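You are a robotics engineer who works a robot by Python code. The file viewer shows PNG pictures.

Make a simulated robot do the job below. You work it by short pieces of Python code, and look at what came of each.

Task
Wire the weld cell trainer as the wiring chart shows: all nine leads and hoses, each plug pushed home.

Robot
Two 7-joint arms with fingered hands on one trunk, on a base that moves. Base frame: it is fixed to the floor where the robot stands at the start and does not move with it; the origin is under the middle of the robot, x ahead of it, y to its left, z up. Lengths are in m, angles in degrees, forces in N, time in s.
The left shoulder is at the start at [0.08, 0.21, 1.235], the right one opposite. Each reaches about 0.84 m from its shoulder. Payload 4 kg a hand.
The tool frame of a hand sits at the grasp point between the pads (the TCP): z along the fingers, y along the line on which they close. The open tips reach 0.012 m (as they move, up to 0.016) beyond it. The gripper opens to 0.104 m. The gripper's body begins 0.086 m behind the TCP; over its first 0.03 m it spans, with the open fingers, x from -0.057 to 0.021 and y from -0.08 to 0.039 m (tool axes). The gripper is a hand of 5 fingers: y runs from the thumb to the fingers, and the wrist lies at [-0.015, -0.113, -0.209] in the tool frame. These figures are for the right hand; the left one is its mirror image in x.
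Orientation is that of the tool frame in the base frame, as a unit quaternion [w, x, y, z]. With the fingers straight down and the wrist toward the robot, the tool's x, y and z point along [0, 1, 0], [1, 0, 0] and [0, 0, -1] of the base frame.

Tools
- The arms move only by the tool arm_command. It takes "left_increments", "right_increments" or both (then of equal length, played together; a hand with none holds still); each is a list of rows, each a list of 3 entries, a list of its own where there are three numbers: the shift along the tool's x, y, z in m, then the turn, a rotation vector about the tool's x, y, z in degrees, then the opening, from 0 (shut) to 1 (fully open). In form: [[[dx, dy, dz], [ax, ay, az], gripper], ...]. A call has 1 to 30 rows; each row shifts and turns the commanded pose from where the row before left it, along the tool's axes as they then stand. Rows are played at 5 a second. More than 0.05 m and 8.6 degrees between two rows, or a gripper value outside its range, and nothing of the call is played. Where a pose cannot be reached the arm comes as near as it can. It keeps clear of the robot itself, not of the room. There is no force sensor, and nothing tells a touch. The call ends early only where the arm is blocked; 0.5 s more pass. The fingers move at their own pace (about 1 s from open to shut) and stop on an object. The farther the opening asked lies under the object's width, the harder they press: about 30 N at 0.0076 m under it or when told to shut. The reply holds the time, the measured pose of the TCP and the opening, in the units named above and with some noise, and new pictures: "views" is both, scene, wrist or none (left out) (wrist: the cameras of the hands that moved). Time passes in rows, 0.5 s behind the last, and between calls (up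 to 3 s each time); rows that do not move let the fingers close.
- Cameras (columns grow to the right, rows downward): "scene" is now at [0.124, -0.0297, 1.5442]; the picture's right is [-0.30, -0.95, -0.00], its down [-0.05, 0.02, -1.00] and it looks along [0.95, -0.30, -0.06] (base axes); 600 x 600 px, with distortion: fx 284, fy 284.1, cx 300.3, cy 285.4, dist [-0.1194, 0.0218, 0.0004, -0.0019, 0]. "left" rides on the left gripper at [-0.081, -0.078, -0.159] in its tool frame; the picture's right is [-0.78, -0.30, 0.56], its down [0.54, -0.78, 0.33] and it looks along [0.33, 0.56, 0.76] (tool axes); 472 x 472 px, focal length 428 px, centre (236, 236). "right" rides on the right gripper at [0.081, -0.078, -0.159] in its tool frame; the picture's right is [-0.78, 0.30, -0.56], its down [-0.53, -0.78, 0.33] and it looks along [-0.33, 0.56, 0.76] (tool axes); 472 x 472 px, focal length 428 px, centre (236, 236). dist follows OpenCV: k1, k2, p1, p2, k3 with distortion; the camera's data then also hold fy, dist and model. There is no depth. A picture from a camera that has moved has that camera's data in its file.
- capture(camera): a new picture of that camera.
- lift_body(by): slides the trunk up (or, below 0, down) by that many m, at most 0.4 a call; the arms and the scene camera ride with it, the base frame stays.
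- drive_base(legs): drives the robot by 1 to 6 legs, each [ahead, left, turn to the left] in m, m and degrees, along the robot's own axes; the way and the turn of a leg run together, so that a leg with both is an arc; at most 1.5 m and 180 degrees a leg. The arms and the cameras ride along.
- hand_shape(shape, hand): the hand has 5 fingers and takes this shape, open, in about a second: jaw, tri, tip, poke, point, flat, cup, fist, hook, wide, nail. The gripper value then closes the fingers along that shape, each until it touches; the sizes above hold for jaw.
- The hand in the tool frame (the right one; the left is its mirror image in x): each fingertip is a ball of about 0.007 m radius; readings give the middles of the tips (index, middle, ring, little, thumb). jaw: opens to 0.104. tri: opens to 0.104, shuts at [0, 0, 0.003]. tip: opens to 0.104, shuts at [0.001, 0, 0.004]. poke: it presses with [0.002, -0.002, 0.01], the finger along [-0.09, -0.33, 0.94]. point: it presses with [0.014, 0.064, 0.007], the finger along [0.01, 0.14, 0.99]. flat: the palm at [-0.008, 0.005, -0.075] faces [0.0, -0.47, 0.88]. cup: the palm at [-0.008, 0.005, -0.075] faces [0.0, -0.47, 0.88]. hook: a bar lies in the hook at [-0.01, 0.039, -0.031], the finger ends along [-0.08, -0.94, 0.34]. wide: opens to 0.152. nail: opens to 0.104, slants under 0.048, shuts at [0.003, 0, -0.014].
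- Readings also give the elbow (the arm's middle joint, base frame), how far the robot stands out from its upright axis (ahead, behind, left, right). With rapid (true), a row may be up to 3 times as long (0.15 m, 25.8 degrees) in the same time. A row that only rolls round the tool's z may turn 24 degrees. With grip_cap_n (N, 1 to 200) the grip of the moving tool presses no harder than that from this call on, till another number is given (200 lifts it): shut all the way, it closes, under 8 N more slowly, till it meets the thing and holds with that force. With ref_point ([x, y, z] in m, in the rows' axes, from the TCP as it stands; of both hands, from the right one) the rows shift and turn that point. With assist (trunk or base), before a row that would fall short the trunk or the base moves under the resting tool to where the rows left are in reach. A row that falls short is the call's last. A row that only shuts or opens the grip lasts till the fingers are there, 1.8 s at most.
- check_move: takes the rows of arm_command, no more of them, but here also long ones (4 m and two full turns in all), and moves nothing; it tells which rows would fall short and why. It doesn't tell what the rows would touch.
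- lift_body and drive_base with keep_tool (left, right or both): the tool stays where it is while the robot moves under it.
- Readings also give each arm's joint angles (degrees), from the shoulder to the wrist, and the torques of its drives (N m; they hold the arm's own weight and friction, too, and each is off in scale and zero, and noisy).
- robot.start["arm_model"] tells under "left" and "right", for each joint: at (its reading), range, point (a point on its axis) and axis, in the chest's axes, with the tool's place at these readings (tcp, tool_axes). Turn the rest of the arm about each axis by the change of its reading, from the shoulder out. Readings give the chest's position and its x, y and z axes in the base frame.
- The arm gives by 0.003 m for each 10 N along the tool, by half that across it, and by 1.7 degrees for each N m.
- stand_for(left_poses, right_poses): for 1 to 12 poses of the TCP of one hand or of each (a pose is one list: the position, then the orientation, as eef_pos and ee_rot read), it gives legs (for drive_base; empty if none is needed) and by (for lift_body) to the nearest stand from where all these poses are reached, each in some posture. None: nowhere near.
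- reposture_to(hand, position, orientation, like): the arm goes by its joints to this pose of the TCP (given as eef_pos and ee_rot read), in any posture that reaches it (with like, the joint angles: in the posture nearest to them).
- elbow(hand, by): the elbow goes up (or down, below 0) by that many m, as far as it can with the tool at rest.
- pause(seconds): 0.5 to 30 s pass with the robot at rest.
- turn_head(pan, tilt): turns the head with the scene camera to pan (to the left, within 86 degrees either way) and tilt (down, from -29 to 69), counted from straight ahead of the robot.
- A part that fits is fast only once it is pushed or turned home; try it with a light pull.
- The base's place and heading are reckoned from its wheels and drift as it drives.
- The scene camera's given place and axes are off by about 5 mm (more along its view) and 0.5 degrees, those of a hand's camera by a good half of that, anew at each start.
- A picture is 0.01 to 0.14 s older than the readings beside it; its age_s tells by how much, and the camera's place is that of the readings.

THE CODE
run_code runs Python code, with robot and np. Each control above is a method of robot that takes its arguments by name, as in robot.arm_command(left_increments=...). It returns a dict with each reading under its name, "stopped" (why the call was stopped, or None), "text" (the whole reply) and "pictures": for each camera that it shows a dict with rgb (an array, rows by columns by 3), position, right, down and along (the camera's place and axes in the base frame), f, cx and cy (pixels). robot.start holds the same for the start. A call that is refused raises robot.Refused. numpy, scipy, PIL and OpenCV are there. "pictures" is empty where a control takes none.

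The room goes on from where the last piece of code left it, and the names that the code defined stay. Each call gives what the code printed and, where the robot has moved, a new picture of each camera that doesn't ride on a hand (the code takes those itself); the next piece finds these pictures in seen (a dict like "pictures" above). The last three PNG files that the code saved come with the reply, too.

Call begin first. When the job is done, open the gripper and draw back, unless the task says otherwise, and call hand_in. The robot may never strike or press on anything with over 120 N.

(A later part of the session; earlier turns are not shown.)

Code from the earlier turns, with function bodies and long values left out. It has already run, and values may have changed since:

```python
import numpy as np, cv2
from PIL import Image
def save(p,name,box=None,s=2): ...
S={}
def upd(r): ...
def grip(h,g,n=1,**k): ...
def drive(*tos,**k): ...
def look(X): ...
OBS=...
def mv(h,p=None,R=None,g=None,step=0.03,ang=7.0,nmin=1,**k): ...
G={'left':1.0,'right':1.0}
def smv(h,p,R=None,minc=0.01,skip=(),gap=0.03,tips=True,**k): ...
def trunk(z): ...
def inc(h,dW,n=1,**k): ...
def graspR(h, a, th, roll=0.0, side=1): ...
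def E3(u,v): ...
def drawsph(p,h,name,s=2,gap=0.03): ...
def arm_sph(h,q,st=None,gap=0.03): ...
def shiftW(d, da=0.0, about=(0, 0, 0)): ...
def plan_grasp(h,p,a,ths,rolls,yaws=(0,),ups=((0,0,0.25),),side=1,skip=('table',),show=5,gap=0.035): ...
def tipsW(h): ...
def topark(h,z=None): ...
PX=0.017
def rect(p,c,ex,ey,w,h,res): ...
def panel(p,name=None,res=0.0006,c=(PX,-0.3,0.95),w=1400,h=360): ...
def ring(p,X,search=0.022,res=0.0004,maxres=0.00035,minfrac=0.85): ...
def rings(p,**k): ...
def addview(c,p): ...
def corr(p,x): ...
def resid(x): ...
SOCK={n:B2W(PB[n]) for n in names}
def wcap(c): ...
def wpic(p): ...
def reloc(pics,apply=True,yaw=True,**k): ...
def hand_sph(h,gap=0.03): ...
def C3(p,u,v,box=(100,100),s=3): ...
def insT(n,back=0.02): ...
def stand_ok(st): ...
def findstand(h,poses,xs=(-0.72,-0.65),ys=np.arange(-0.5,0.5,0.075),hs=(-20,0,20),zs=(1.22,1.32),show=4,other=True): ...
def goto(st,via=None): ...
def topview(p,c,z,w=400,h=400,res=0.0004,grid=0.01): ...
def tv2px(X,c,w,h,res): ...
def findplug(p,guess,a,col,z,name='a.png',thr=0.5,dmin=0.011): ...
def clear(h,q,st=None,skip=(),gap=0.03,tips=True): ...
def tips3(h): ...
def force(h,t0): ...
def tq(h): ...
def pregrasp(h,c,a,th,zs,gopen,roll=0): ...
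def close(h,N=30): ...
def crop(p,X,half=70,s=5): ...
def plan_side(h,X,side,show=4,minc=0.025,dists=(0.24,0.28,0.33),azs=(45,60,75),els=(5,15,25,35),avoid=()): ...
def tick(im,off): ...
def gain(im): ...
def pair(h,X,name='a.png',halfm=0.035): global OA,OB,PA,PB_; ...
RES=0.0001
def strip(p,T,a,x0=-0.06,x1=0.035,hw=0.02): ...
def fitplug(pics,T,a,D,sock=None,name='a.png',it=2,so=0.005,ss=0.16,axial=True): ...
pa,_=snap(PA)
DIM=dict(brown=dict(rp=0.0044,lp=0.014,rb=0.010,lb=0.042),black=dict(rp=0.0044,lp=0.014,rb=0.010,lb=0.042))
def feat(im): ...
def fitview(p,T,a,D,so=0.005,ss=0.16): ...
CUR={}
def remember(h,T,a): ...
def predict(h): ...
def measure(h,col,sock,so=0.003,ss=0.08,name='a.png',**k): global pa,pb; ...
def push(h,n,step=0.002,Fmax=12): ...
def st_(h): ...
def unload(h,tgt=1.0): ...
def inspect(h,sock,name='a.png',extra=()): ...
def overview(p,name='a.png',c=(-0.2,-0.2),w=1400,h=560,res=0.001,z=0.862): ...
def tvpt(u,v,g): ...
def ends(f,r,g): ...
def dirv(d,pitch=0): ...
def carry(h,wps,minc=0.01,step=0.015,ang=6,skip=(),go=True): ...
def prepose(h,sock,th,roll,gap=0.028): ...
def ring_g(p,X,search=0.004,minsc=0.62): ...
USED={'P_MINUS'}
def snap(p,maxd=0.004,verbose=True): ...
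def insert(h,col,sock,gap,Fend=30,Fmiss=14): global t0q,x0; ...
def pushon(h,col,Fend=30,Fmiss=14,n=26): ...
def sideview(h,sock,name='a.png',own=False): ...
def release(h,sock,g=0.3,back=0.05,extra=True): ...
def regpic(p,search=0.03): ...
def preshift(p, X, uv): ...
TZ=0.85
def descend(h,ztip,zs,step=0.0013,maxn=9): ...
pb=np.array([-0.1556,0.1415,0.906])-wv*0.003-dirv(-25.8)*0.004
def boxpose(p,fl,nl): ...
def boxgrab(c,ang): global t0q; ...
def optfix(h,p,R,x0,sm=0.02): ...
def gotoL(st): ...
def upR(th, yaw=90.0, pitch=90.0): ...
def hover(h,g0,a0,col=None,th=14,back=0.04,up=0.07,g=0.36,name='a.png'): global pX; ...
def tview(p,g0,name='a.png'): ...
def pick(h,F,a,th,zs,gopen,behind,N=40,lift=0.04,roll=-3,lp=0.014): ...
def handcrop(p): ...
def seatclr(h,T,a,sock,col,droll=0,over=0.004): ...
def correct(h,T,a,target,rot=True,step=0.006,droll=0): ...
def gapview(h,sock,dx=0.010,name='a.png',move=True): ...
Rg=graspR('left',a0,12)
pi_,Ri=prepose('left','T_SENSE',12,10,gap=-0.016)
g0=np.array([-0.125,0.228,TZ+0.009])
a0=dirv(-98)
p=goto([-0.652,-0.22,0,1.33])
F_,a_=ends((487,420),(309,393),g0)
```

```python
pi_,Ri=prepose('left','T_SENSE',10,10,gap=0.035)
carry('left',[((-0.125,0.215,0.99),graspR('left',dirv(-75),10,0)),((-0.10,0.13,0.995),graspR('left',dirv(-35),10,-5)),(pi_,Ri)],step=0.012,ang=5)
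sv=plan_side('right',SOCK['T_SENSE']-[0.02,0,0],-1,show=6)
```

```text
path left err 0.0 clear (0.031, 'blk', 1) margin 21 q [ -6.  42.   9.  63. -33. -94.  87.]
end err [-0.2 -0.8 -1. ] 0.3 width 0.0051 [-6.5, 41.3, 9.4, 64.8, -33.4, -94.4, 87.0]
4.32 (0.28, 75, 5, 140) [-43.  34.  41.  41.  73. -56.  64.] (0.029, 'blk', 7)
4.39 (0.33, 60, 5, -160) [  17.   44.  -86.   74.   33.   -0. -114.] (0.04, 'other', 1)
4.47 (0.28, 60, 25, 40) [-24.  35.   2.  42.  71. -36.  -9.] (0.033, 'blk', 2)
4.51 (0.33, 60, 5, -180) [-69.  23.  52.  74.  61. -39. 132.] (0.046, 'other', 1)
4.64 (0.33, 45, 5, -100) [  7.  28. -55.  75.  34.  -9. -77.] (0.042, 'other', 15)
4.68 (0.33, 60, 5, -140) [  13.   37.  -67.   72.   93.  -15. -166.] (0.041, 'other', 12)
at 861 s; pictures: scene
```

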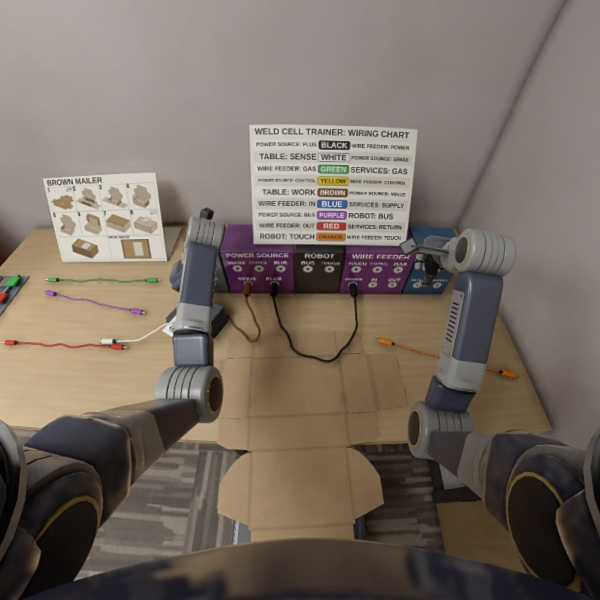

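```python
def addplugs():
    for s in USED:
        X=SOCK[s]; OBS['pl_'+s]=(X-[0.03,0,0],np.array([0.03,0.01,0.01]),np.eye(3))
def cables():
    out=[]
    for s in USED:
        X=SOCK[s]; top=X[2]-0.005; out.append((np.array([PX-0.10,X[1],(top+TZ)/2]),np.array([0.04,0.012,(top-TZ)/2]),np.eye(3)))
    return out
addplugs()
sv=plan_side('right',SOCK['T_SENSE']-[0.02,0,0],-1,show=6,avoid=cables())
```

```text
4.39 (0.33, 60, 5, -160) [  17.   44.  -86.   74.   33.   -0. -114.] (0.04, 'other', 1)
4.51 (0.33, 60, 5, -180) [-69.  23.  52.  74.  61. -39. 132.] (0.046, 'other', 1)
4.64 (0.33, 45, 5, -100) [  7.  28. -55.  75.  34.  -9. -77.] (0.042, 'other', 15)
4.68 (0.33, 60, 5, -140) [  13.   37.  -67.   72.   93.  -15. -166.] (0.041, 'other', 12)
4.7 (0.33, 60, 5, -100) [  -1.   34.  -32.   60.   95.  -35. -145.] (0.026, 'trainer', 2)
4.72 (0.28, 60, 35, 40) [-24.  37.   1.  51.  45. -44.  17.] (0.035, 'trainer', 13)
at 861 s; pictures: none, as the robot has not moved
```

```python
mv('right',sv[2][4],sv[2][5],g=0.3); print(S['right_joint angles'])
T,a=measure('left','white','T_SENSE',so=0.007,ss=0.2); save(pb,'b.png'); print(CUR)
```

```text
[6.0, 27.7, -54.6, 75.6, 32.7, -9.6, -75.7]
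snap left NONE
snap right ['T_SENSE', 'P_SENSE', 'P_CTRL'] 0 [ 0.  -0.5 -1.1] [-0.   -0.04 -0.01] res px 0.04
fit rp [np.float64(3.9), np.float64(3.75)] rb [np.float64(8.82), np.float64(8.82)] xt [np.float64(0.1), np.float64(2.7)] view angle 70.0
tip-socket mm [-33.8   -2.82  -1.52] yaw,pitch [-0.3  0. ]
{'Tt': array([-0.0321, -0.0025,  0.0108]), 'at': array([-0.9841, -0.0029,  0.1778])}
at 865 s; pictures: scene, a.png, b.png
```

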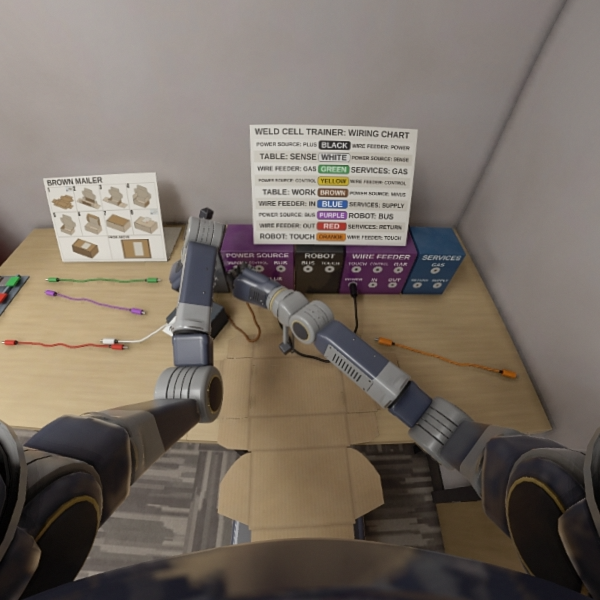

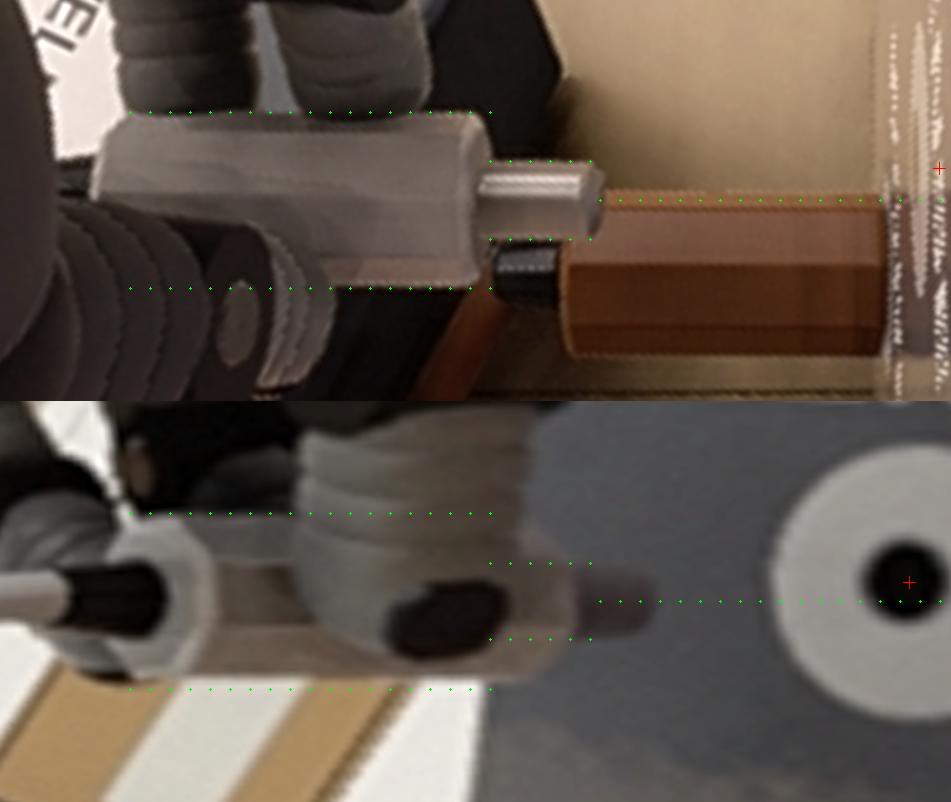

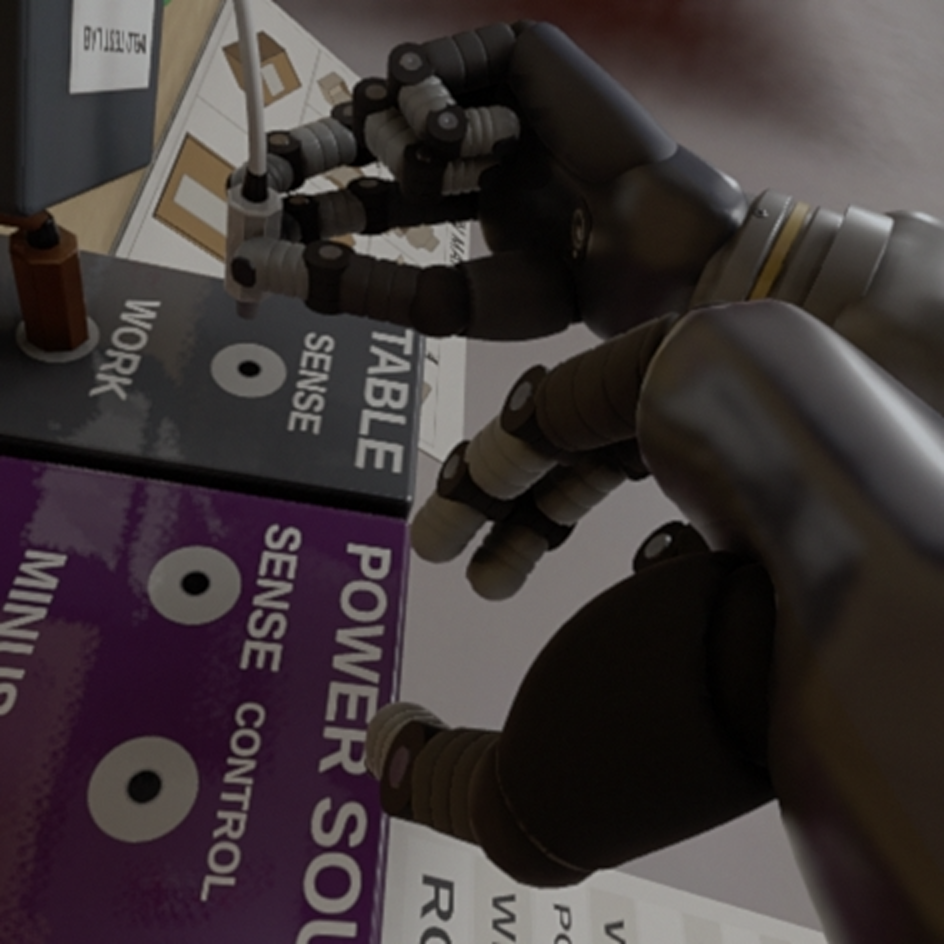

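```python
def adj(T,a,dxo=0,dyo=0,dys=0):
    # ring centre minus red cross, in strip pixels: own view (x,y), side view (y)
    eo=strip(pa,T,a)[1]; es=strip(pb,T,a)[1]
    d=np.linalg.solve(np.array([eo,es,a]),np.array([dyo,dys,dxo])*RES); print('adj',(-d*1000).round(2)); return T-d
T=adj(T,a,-19,-9,0)
correct('left',T,a,SOCK['T_SENSE']-[0.024,0,0],rot=False)
T,a=measure('left','white','T_SENSE',so=0.003,ss=0.06)
```

```text
adj [ 1.9  -0.96  0.13]
snap left NONE
snap right ['T_SENSE', 'P_SENSE', 'P_CTRL'] 0 [-0.2 -0.5 -1.1] [ 0.   -0.04 -0.  ] res px 0.04
fit rp [np.float64(3.0), np.float64(3.45)] rb [np.float64(8.82), np.float64(8.82)] xt [np.float64(0.1), np.float64(1.6)] view angle 70.0
tip-socket mm [-25.81  -1.81  -0.28] yaw,pitch [-2.1 -0.2]
at 866 s; pictures: scene, a.png
```

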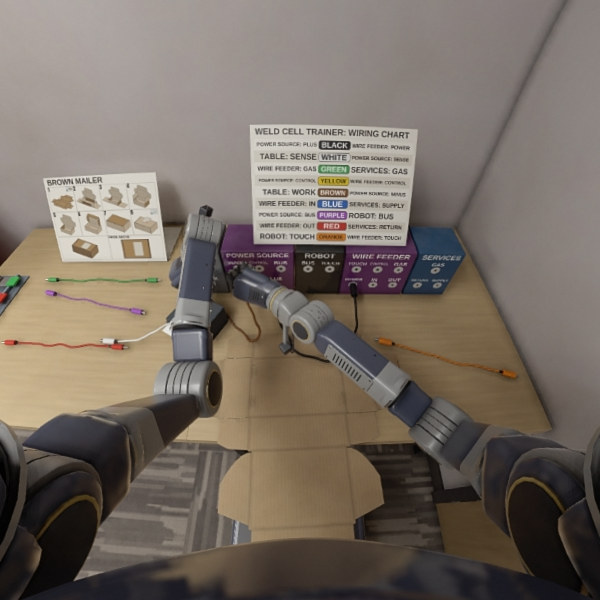

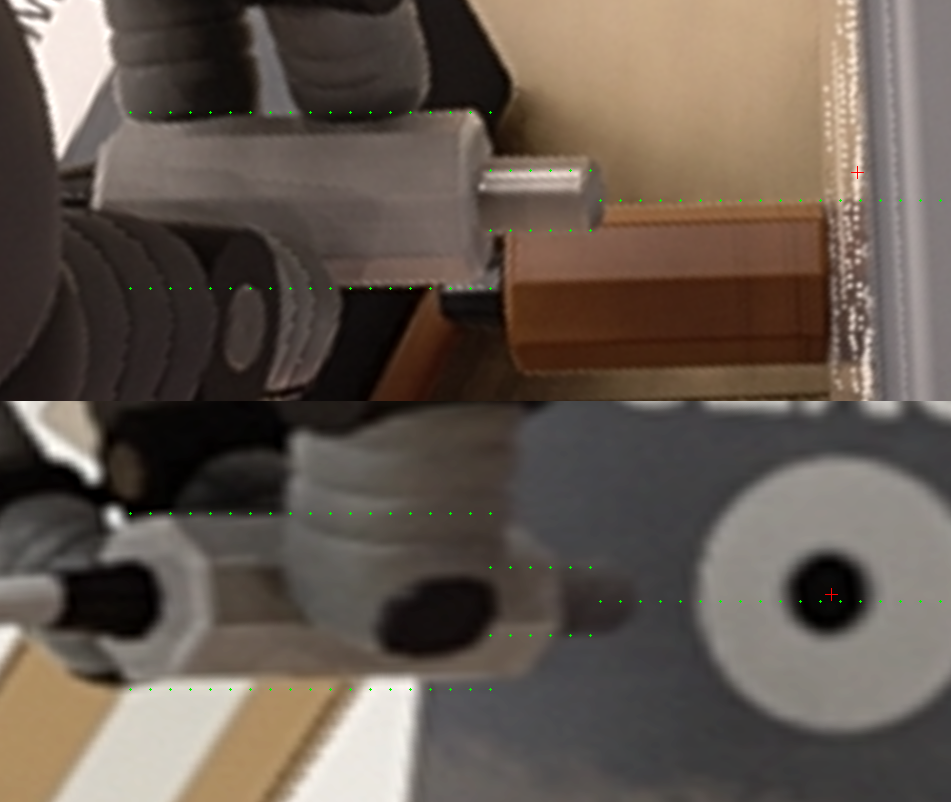

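```python
inc('left',[0,0.001,0.0002],2)
ok=insert('left','white','T_SENSE',0.0235,Fend=24,Fmiss=11); sideview('left','T_SENSE')
```

```text
-2.6,-0.1,0.4|-0,0,-0  0.4,-0.1,-1.0|-1,-0,1  0.8,-0.2,-0.0|-0,0,0  0.4,0.6,-0.8|1,0,0  2.7,0.4,-0.2|4,-1,0  3.9,0.7,-0.3|5,-1,-0  5.0,0.7,-1.0|3,-2,1  6.2,0.3,-0.3|7,-2,-0  6.7,0.2,-0.2|8,-2,-0  8.3,1.2,-1.5|11,-1,-1  8.8,1.2,-1.2|13,-2,-1  9.7,0.4,0.9|12,-1,-1  12.3,0.7,-1.2|11,-2,-0  12.5,0.7,-1.3|15,-1,-1  12.8,0.7,-1.3|18,-1,-0  13.4,0.2,-1.8|22,-1,-2  13.8,0.3,-1.6|25,-0,-1
[[-0.0089, 0.0078, 0.0041], [0.0094, 0.008, 0.0032], [0.0011, -0.0158, 0.0013]]
at 877 s; pictures: scene, a.png
```

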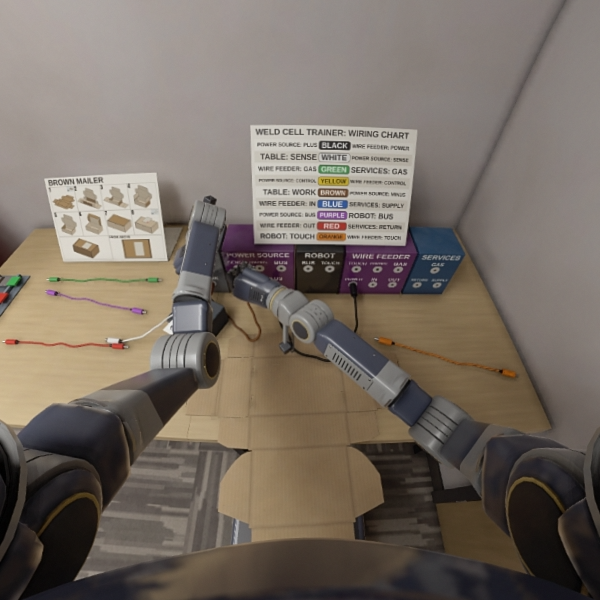

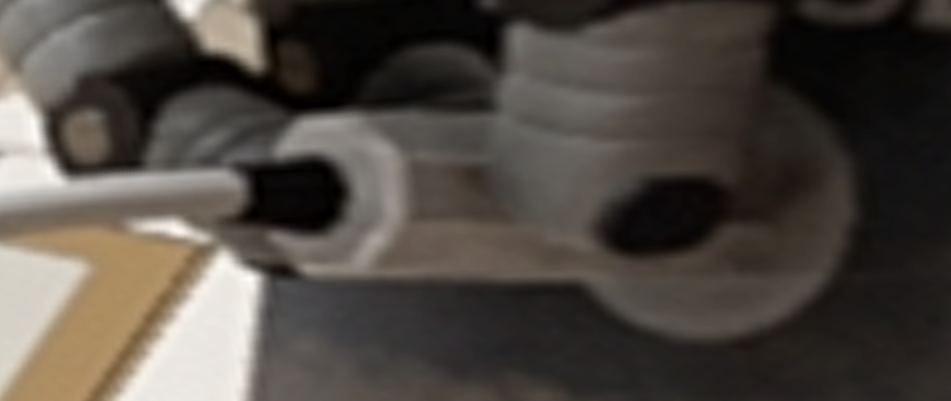

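```python
release('left','T_SENSE',g=0.28,back=0.03)
```

```text
d [13.8  0.2 -1.5] F [15.9 -1.5  1.3] plug dir [-1.6 -0.9] thumb [0.0021, -0.0169, 0.0018]
  d [13.   0.  -1.3] F [ 5.  -2.7  3.5] plug dir [-1.5 -0.4] thumb [0.0009, -0.0155, 0.002]
  d [12.  -1.  -0.5] F [ 0.9 -3.   5. ] plug dir [-1.7 -0.3] thumb [0.0009, -0.0155, 0.002]
snap left NONE
snap right ['T_SENSE', 'P_SENSE', 'P_CTRL'] 0 [-0.2 -0.1 -0.8] [ 0.01 -0.02  0.01] res px 0.04
at 883 s; pictures: scene, a.png
```

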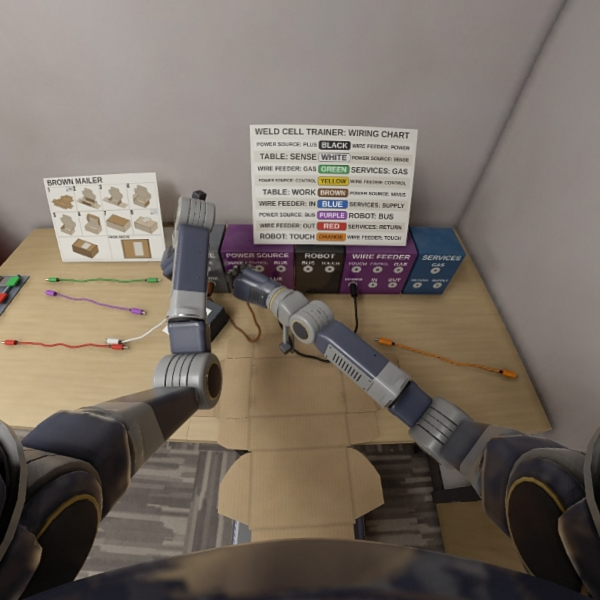

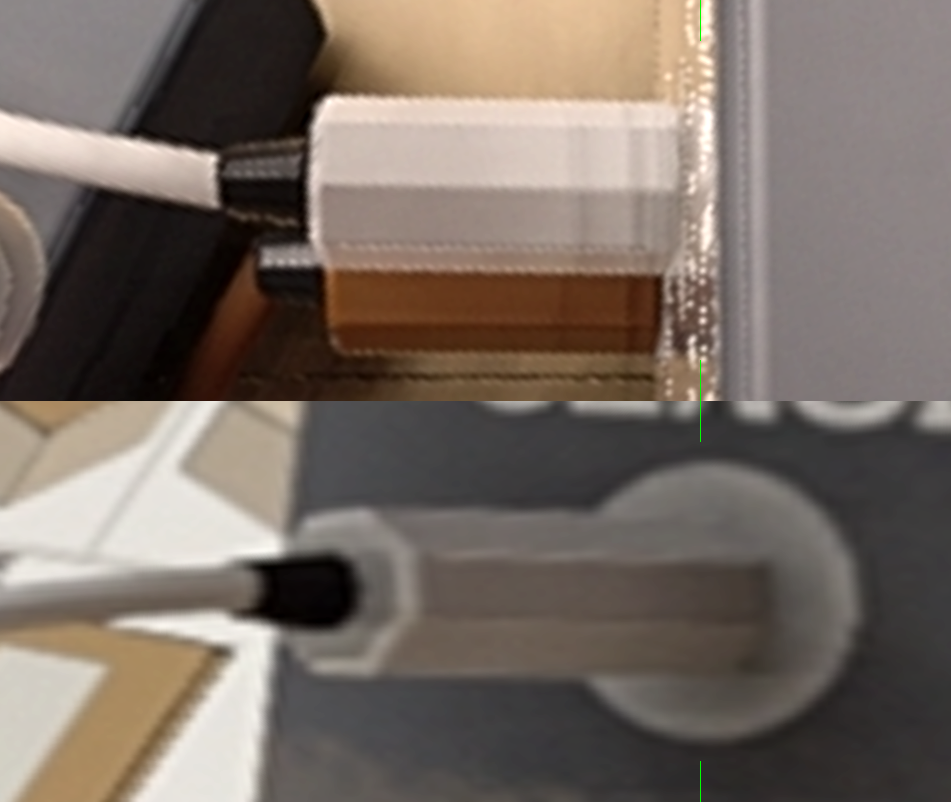

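```python
addplugs()
inc('left',[-0.04,0,0.05],3); inc('right',[-0.04,-0.03,0.06],3); topark('right'); topark('left')
drive([-0.71,-0.22,0],[-0.71,0.38,0]); p=goto([-0.60,0.38,0,1.36])
p=look([-0.1,0.2,0.86]); reloc([p]); overview(p,c=(-0.12,0.3),w=900,h=600)
```

```text
path right err 0.0001 clear (0.079, 'other', 14) margin 23 q [ 19.  30. -12. 105.   4. -92.   5.]
path left err 0.0 clear (0.084, 'pl_T_SENSE', 0) margin 7 q [  9.  30.   1. 105.  -0. -92.  -0.]
base [-0.7192  0.3842 -0.2844]
base [-0.5994  0.3831  0.4156]
reloc n 11 d [-1.3  3.3 -0.2] yaw 0.4 rms px 0.09
base [-0.5923  0.3842  0.0131] 0.118
reloc n 10 d [ 0.6 -0.9 -0.2] yaw -0.02 rms px 0.09
at 902 s; pictures: scene, a.png
```

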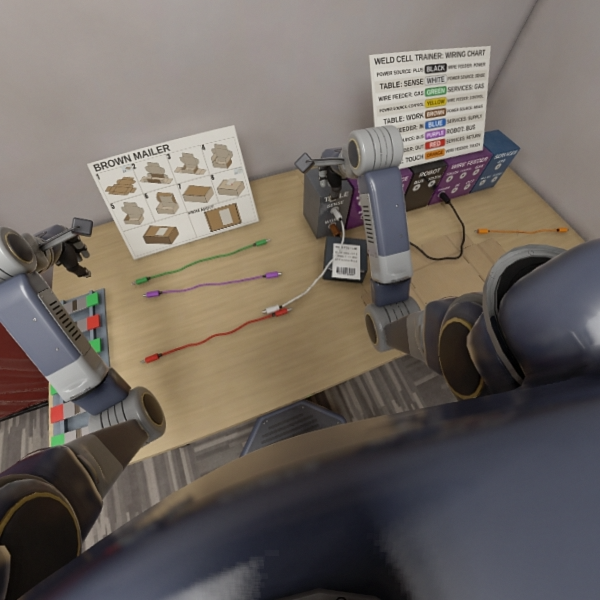

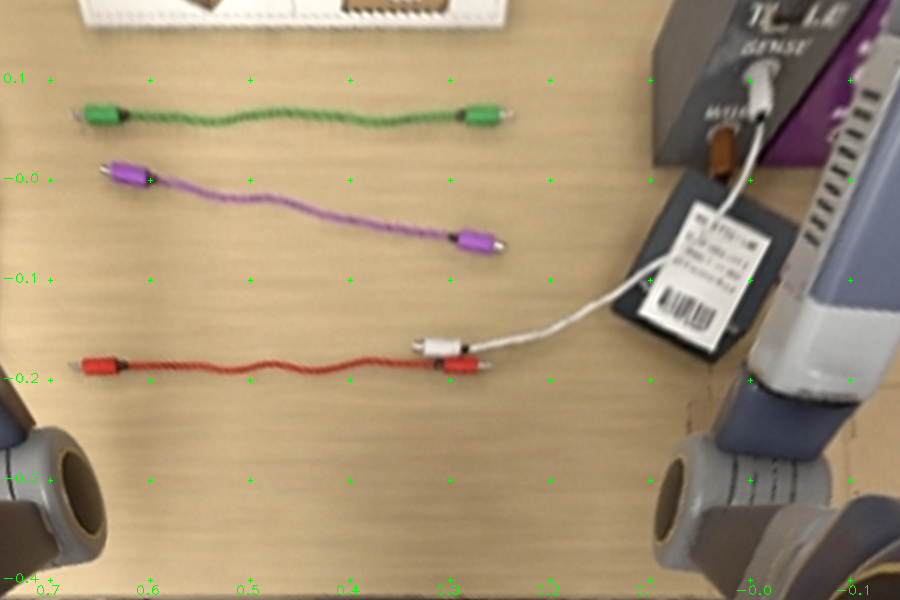

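```python
Rk=graspR('left',dirv(-90),0); c=np.array([-0.186,0.385,0])
smv('left',[c[0],c[1],0.92],Rk,g=0.3); save(wcap('left'),'b.png')
mv('left',[c[0],c[1],0.8645],Rk,step=0.012); descend('left',0,TZ); inc('left',[0,0,0.0008]); print(tips3('left'))
inc('left',[-0.11,0.01,0],10); inc('left',[0.01,0,0.07],4)
p=wcap('scene'); overview(p,c=(-0.12,0.3),w=900,h=600)
```

```text
path left err 0.0 clear (0.058, 'table', 1) margin 24 q [-22.   4. -22.  96. -24. -73.  46.]
descend 0.8586|-1.3 0.8586|-2.2 0.8585|-5.9
[[-0.1621  0.377   0.8589]
 [-0.1607  0.3943  0.8585]
 [-0.2079  0.3854  0.8591]]
at 912 s; pictures: scene, b.png, a.png
```

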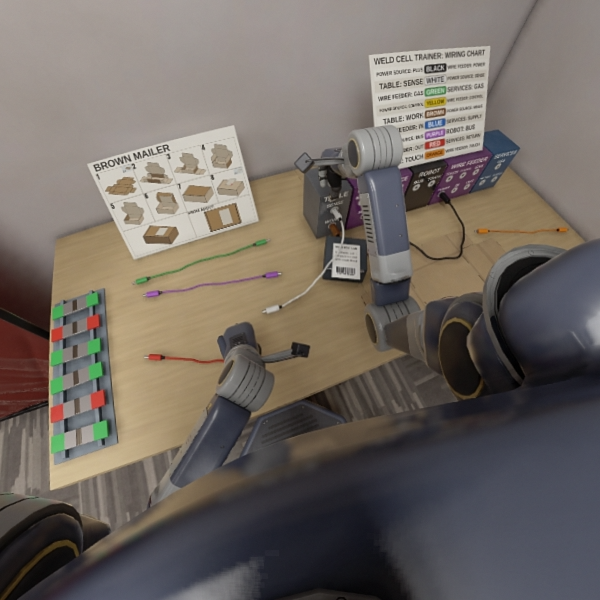

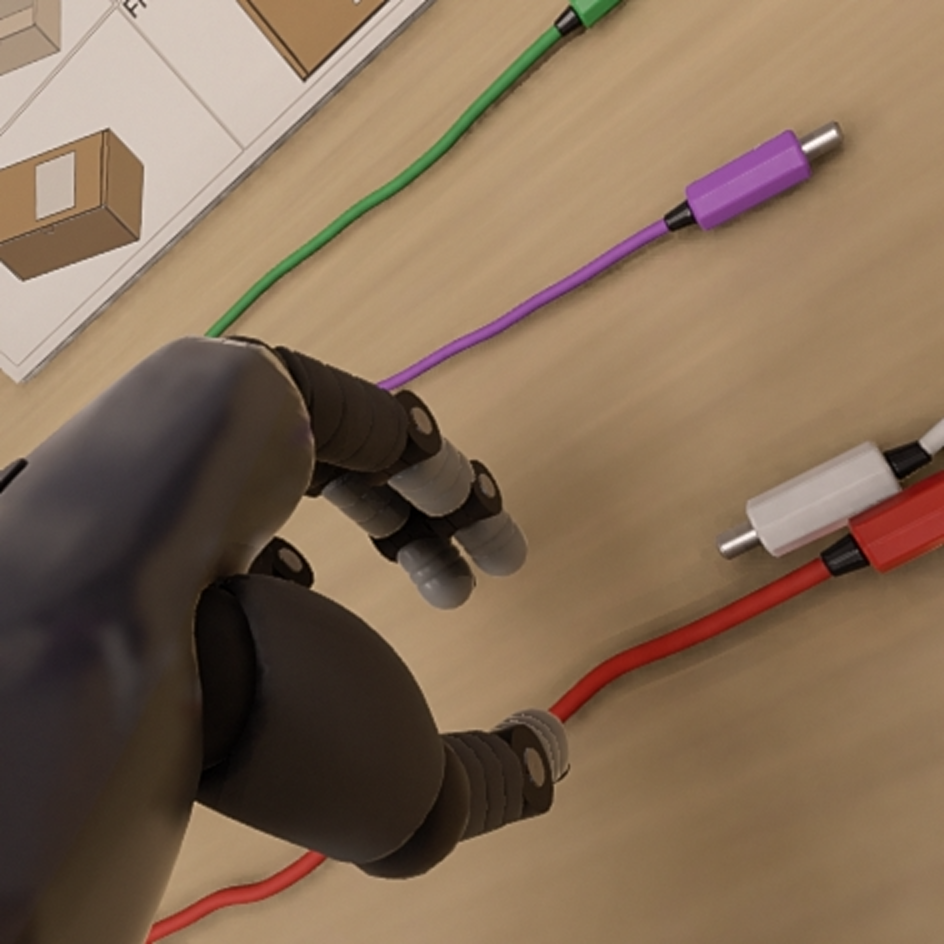

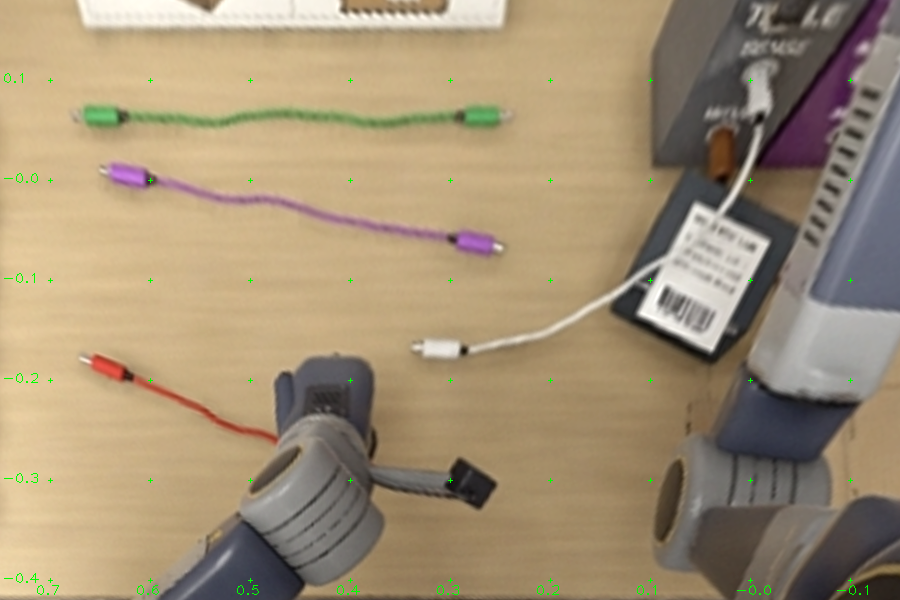

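```python
inc('left',[0,0.05,0.08],3); topark('left')
g0=np.array([-0.168,0.307,TZ+0.009]); a0=dirv(88)
hover('right',g0,a0,th=13)
```

```text
path left err 0.0 clear (0.156, 'table', 1) margin 18 q [  6.  30.   5. 105.  -2. -92.  -2.]
path right err 0.0 clear (0.066, 'table', 1) margin 24 q [ 11.  -9. -17. 107.   4. -60.  10.]
at 919 s; pictures: scene, a.png
```

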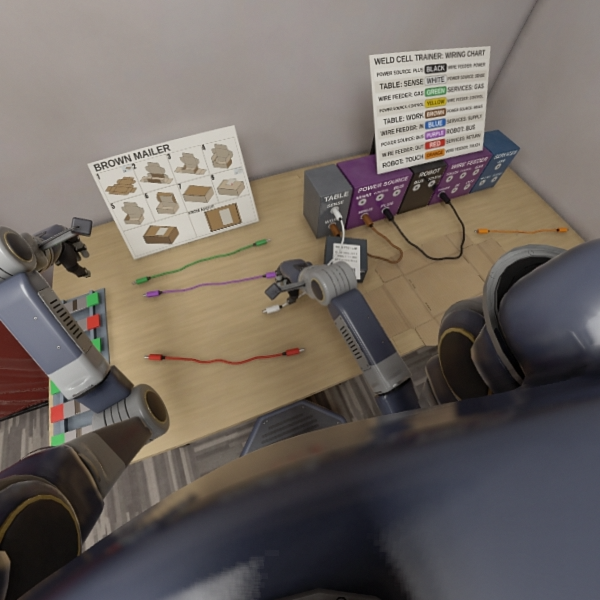

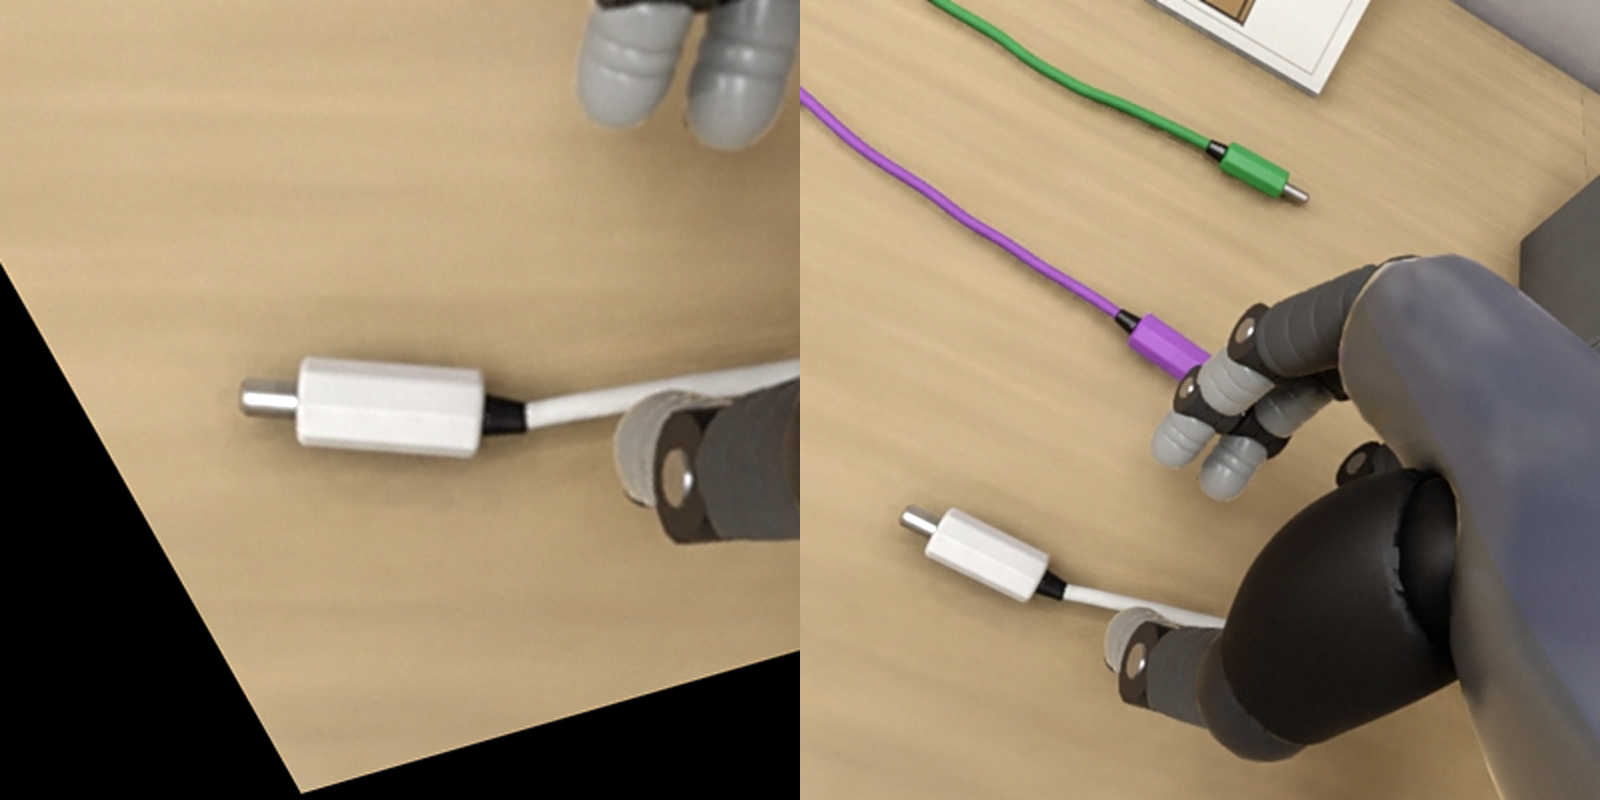

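```python
F_,a_=ends((299,401),(483,414),g0)
pick('right',F_,a_,14,TZ,0.33,0.020,N=30,lp=0.011)
```

```text
front [-0.1683  0.3271  0.859 ] len 0.0369 dir 86.0
path right err 0.0001 clear (0.086, 'label', 10) margin 42 q [  7. -11. -22. 101.  -5. -49.  23.]
descend 0.8613|0.2 0.8609|-0.2 0.8595|0.3 0.8595|-2.8 0.8585|-5.0
width 0.0121 [[0.0085, 0.0103, 0.0038], [-0.0072, 0.0104, 0.0027], [-0.0003, -0.0141, 0.0021]]
tips z [0.8625 0.8597 0.8606]
width 0.0 [[0.0088, 0.0072, 0.0061], [-0.0089, 0.0003, 0.0026], [0.0014, -0.0024, 0.0025]]
at 926 s; pictures: scene, a.png
```

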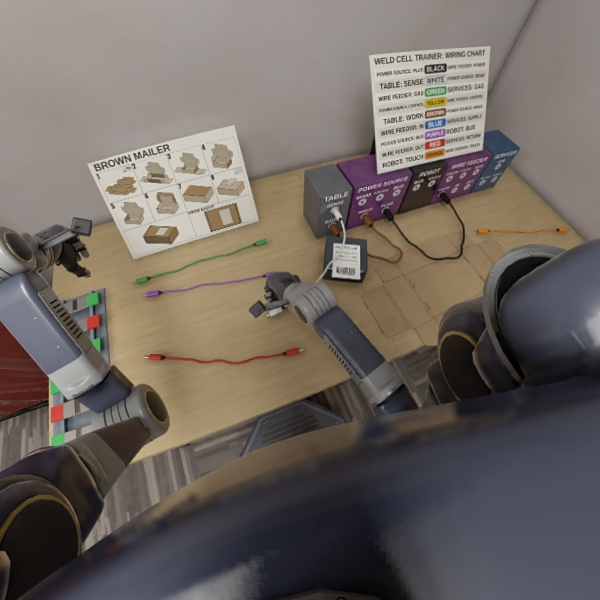

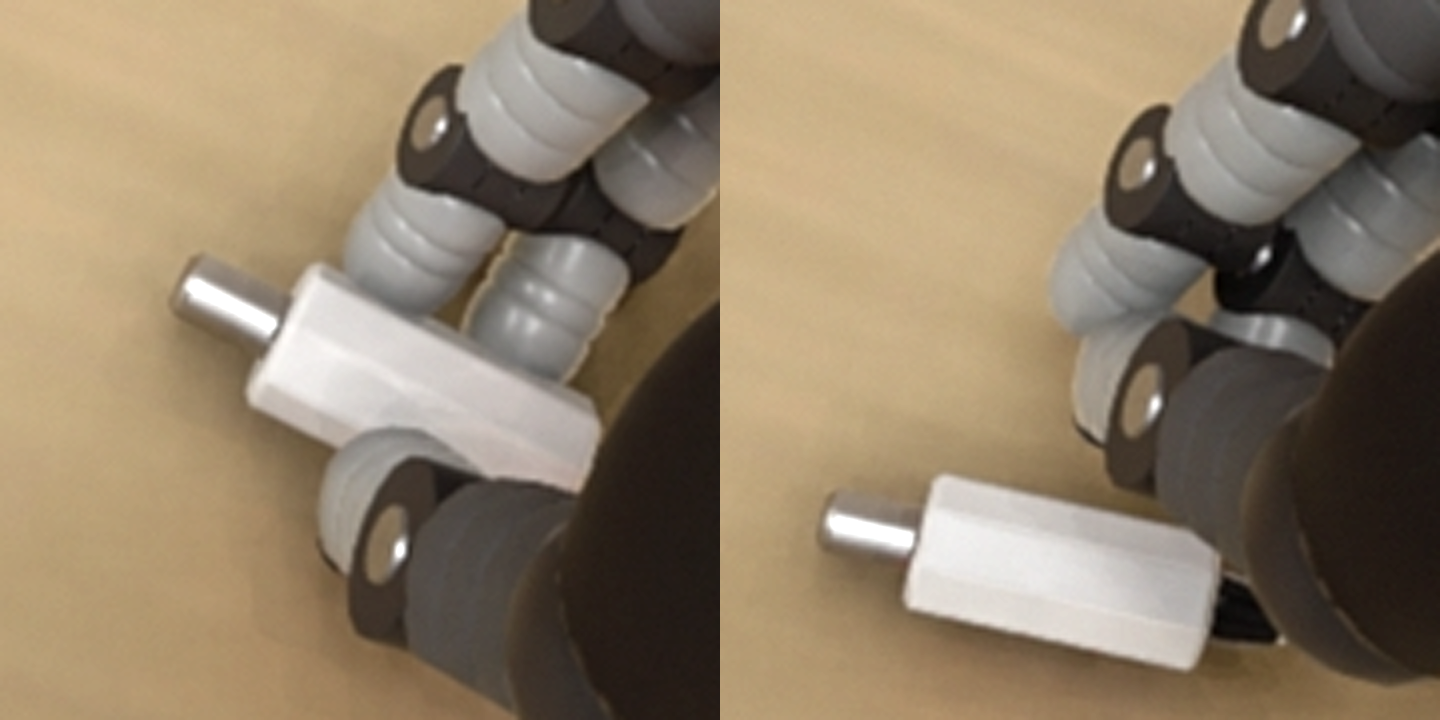

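```python
inc('right',[0,-0.04,0.03],3)
upd(robot.hand_shape(shape='nail',hand='right'))
for g in (0.45,0.35,0.27,0.2,0.12):
    grip('right',g); print(g,S['right_grip_width'],np.array(S['right_fingertips']).tolist())
G['right']=0.27; grip('right',0.27)
pX=wcap('right'); tview(pX,g0)
```

```text
0.45 0.0466 [[0.0012, 0.0309, -0.0141], [-0.0083, -0.0038, -0.047], [-0.025, -0.007, -0.0562], [-0.0358, -0.0084, -0.062], [0.0004, -0.0307, -0.0158]]
0.35 0.0359 [[0.002, 0.0249, -0.0145], [-0.0083, -0.0038, -0.047], [-0.025, -0.007, -0.0562], [-0.037, -0.0081, -0.0617], [0.0017, -0.025, -0.0157]]
0.27 0.0271 [[0.0014, 0.0217, -0.0136], [-0.0091, -0.0038, -0.0487], [-0.025, -0.007, -0.0562], [-0.0353, -0.0087, -0.0618], [0.0022, -0.0211, -0.0152]]
0.2 0.0196 [[0.0024, 0.0156, -0.0141], [-0.0091, -0.0038, -0.0487], [-0.025, -0.007, -0.0562], [-0.0353, -0.0087, -0.0618], [0.004, -0.0178, -0.0149]]
0.12 0.0116 [[0.0035, 0.0128, -0.0128], [-0.0087, -0.0038, -0.0467], [-0.0253, -0.0067, -0.0548], [-0.0353, -0.0087, -0.0618], [0.0027, -0.014, -0.0148]]
at 935 s; pictures: scene, a.png
```

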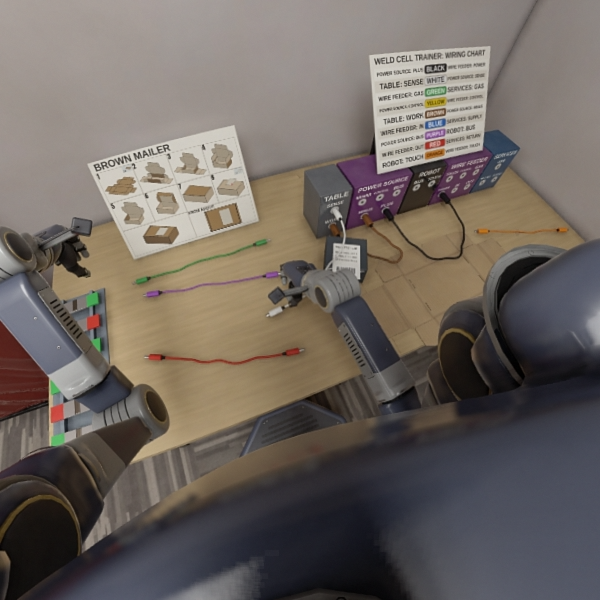

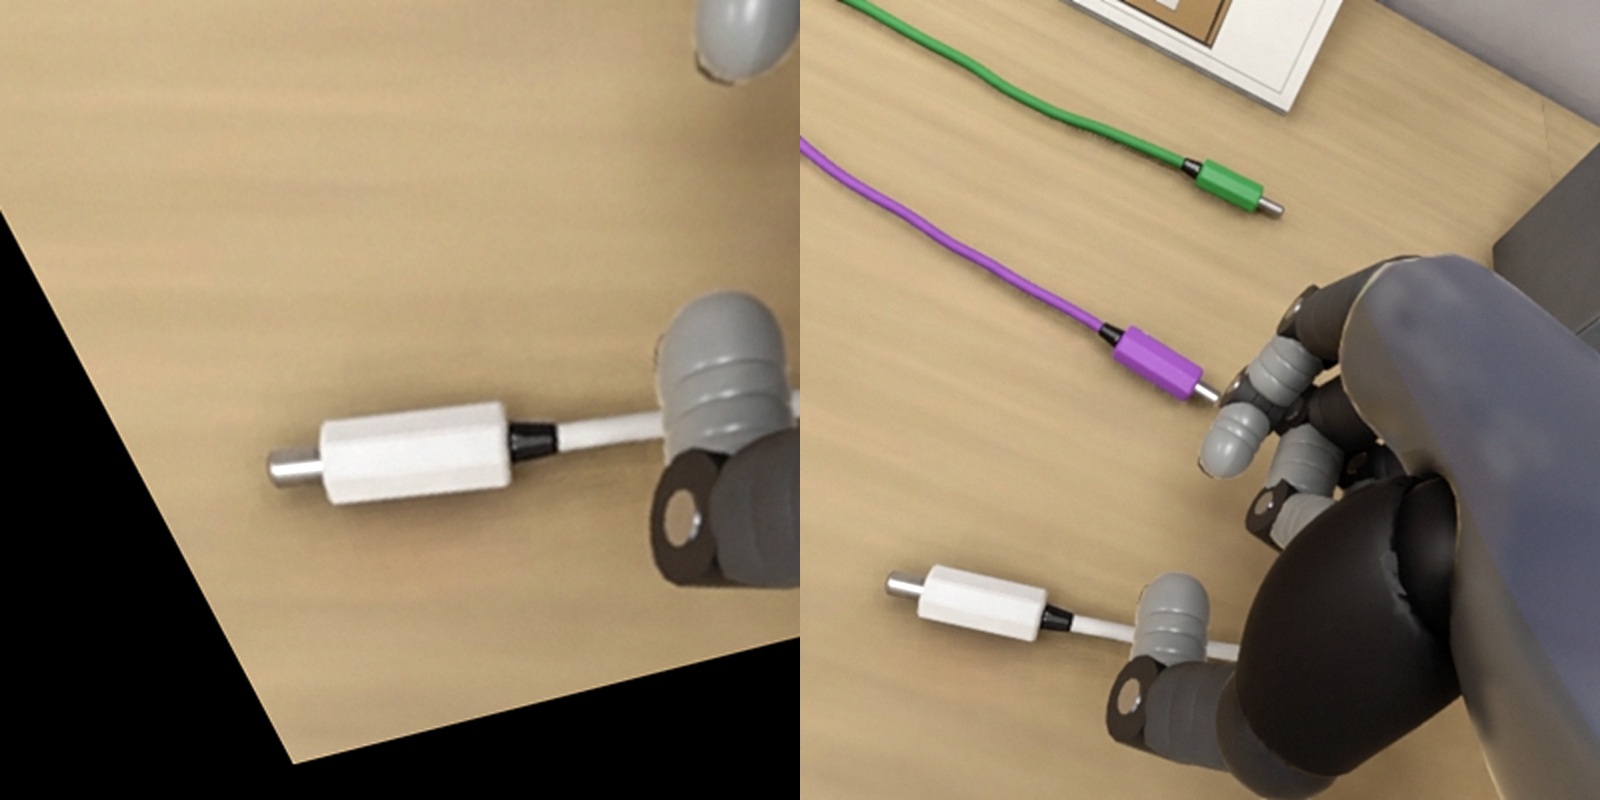

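```python
upd(robot.hand_shape(shape='tri',hand='right')); G['right']=0.33; grip('right',0.33)
def pick2(h,F,a,th,zs,col,behind,N=30,lift=0.04,roll=-3,gopen=0.33,press=5.0):
    D=DIM[col]; roll=roll*(1 if h=='right' else -1)
    pregrasp(h,F-a*behind,a,th,zs,gopen,roll); t0=tq(h)
    G[h]=(2*D['rb']+0.005)/0.104; grip(h,G[h]); log=[]
    for i in range(10):
        inc(h,[0,0,-0.0011]); Fz=force(h,t0)[2]; z=tips3(h)[:,2]; log.append(f'{z.min():.4f}|{Fz:.1f}')
        if Fz<-press or z.min()<zs+0.0055: break
    print(' '.join(log),'tips',tips3(h)[:,2]); close(h,N); A=wcap(h); print('tips z',tips3(h)[:,2],'F',force(h,t0).round(1))
    inc(h,[0,0,lift],6); print('width',S[h+'_grip_width'],np.array(S[h+'_fingertips'])[[0,1,4]].tolist()); B=wcap(h)
    Image.fromarray(np.hstack([handcrop(A),handcrop(B)])).save('a.png')
    R=graspR(h,a,th,roll); CUR['at']=R.T@a; CUR['Tt']=np.array([0,0,0.0035])+CUR['at']*(behind+D['lp'])
F_,a_=ends((324,463),(509,444),g0)
pick2('right',F_,a_,10,TZ,'white',0.020)
```

```text
front [-0.1807  0.3221  0.859 ] len 0.0372 dir 95.9
path right err 0.0 clear (0.084, 'label', 10) margin 42 q [  6. -11. -18. 101.   2. -50.   7.]
0.8629|-0.1 0.8616|-0.8 0.8603|-1.7 0.8588|-0.7 0.8586|-1.8 0.8583|-3.4 0.8584|-5.5 tips [0.8613 0.8584 0.859 ]
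width 0.0066 [[0.0018, 0.0083, 0.0035], [-0.0111, -0.0008, -0.002], [0.0005, 0.0001, -0.0017]]
tips z [0.8573 0.8599 0.8618] F [-0.9  0.1  0.9]
width 0.0 [[0.0088, 0.007, 0.0036], [-0.0089, -0.0016, -0.0001], [0.0019, -0.001, -0.0009]]
at 949 s; pictures: scene, a.png
```

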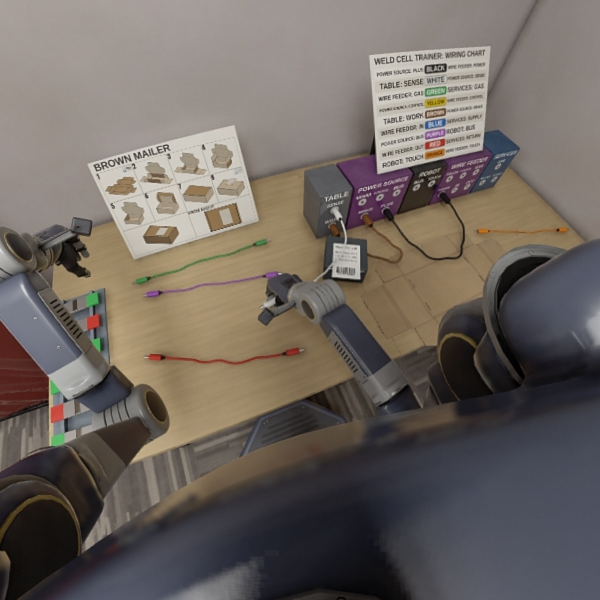

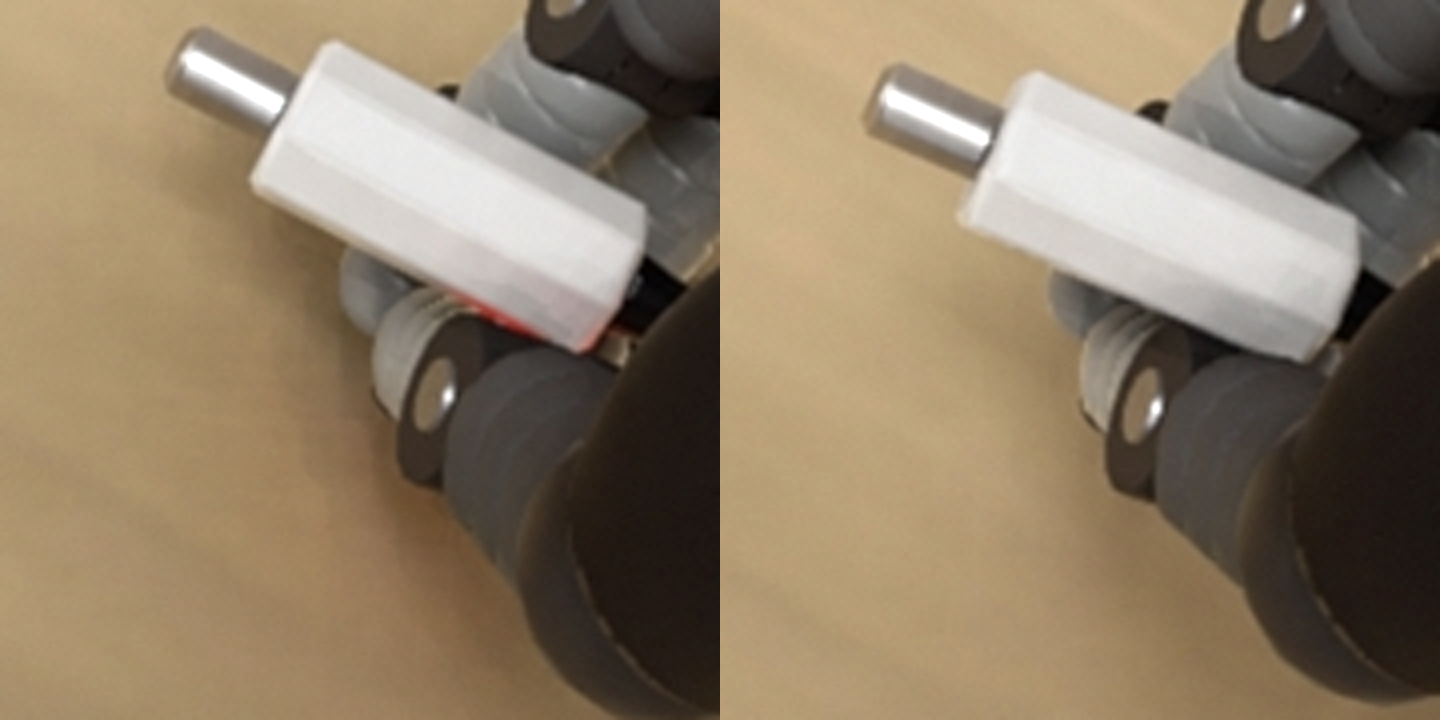

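```python
inc('right',[0,0,-0.036],5)
for g in (0.08,0.14,0.2,0.27,0.36): grip('right',g)
G['right']=0.36; inc('right',[0,0,0.03],3); inc('right',[0,-0.04,0.04],3)
pX=wcap('right'); tview(pX,g0)
```

```text
at 956 s; pictures: scene, a.png
```

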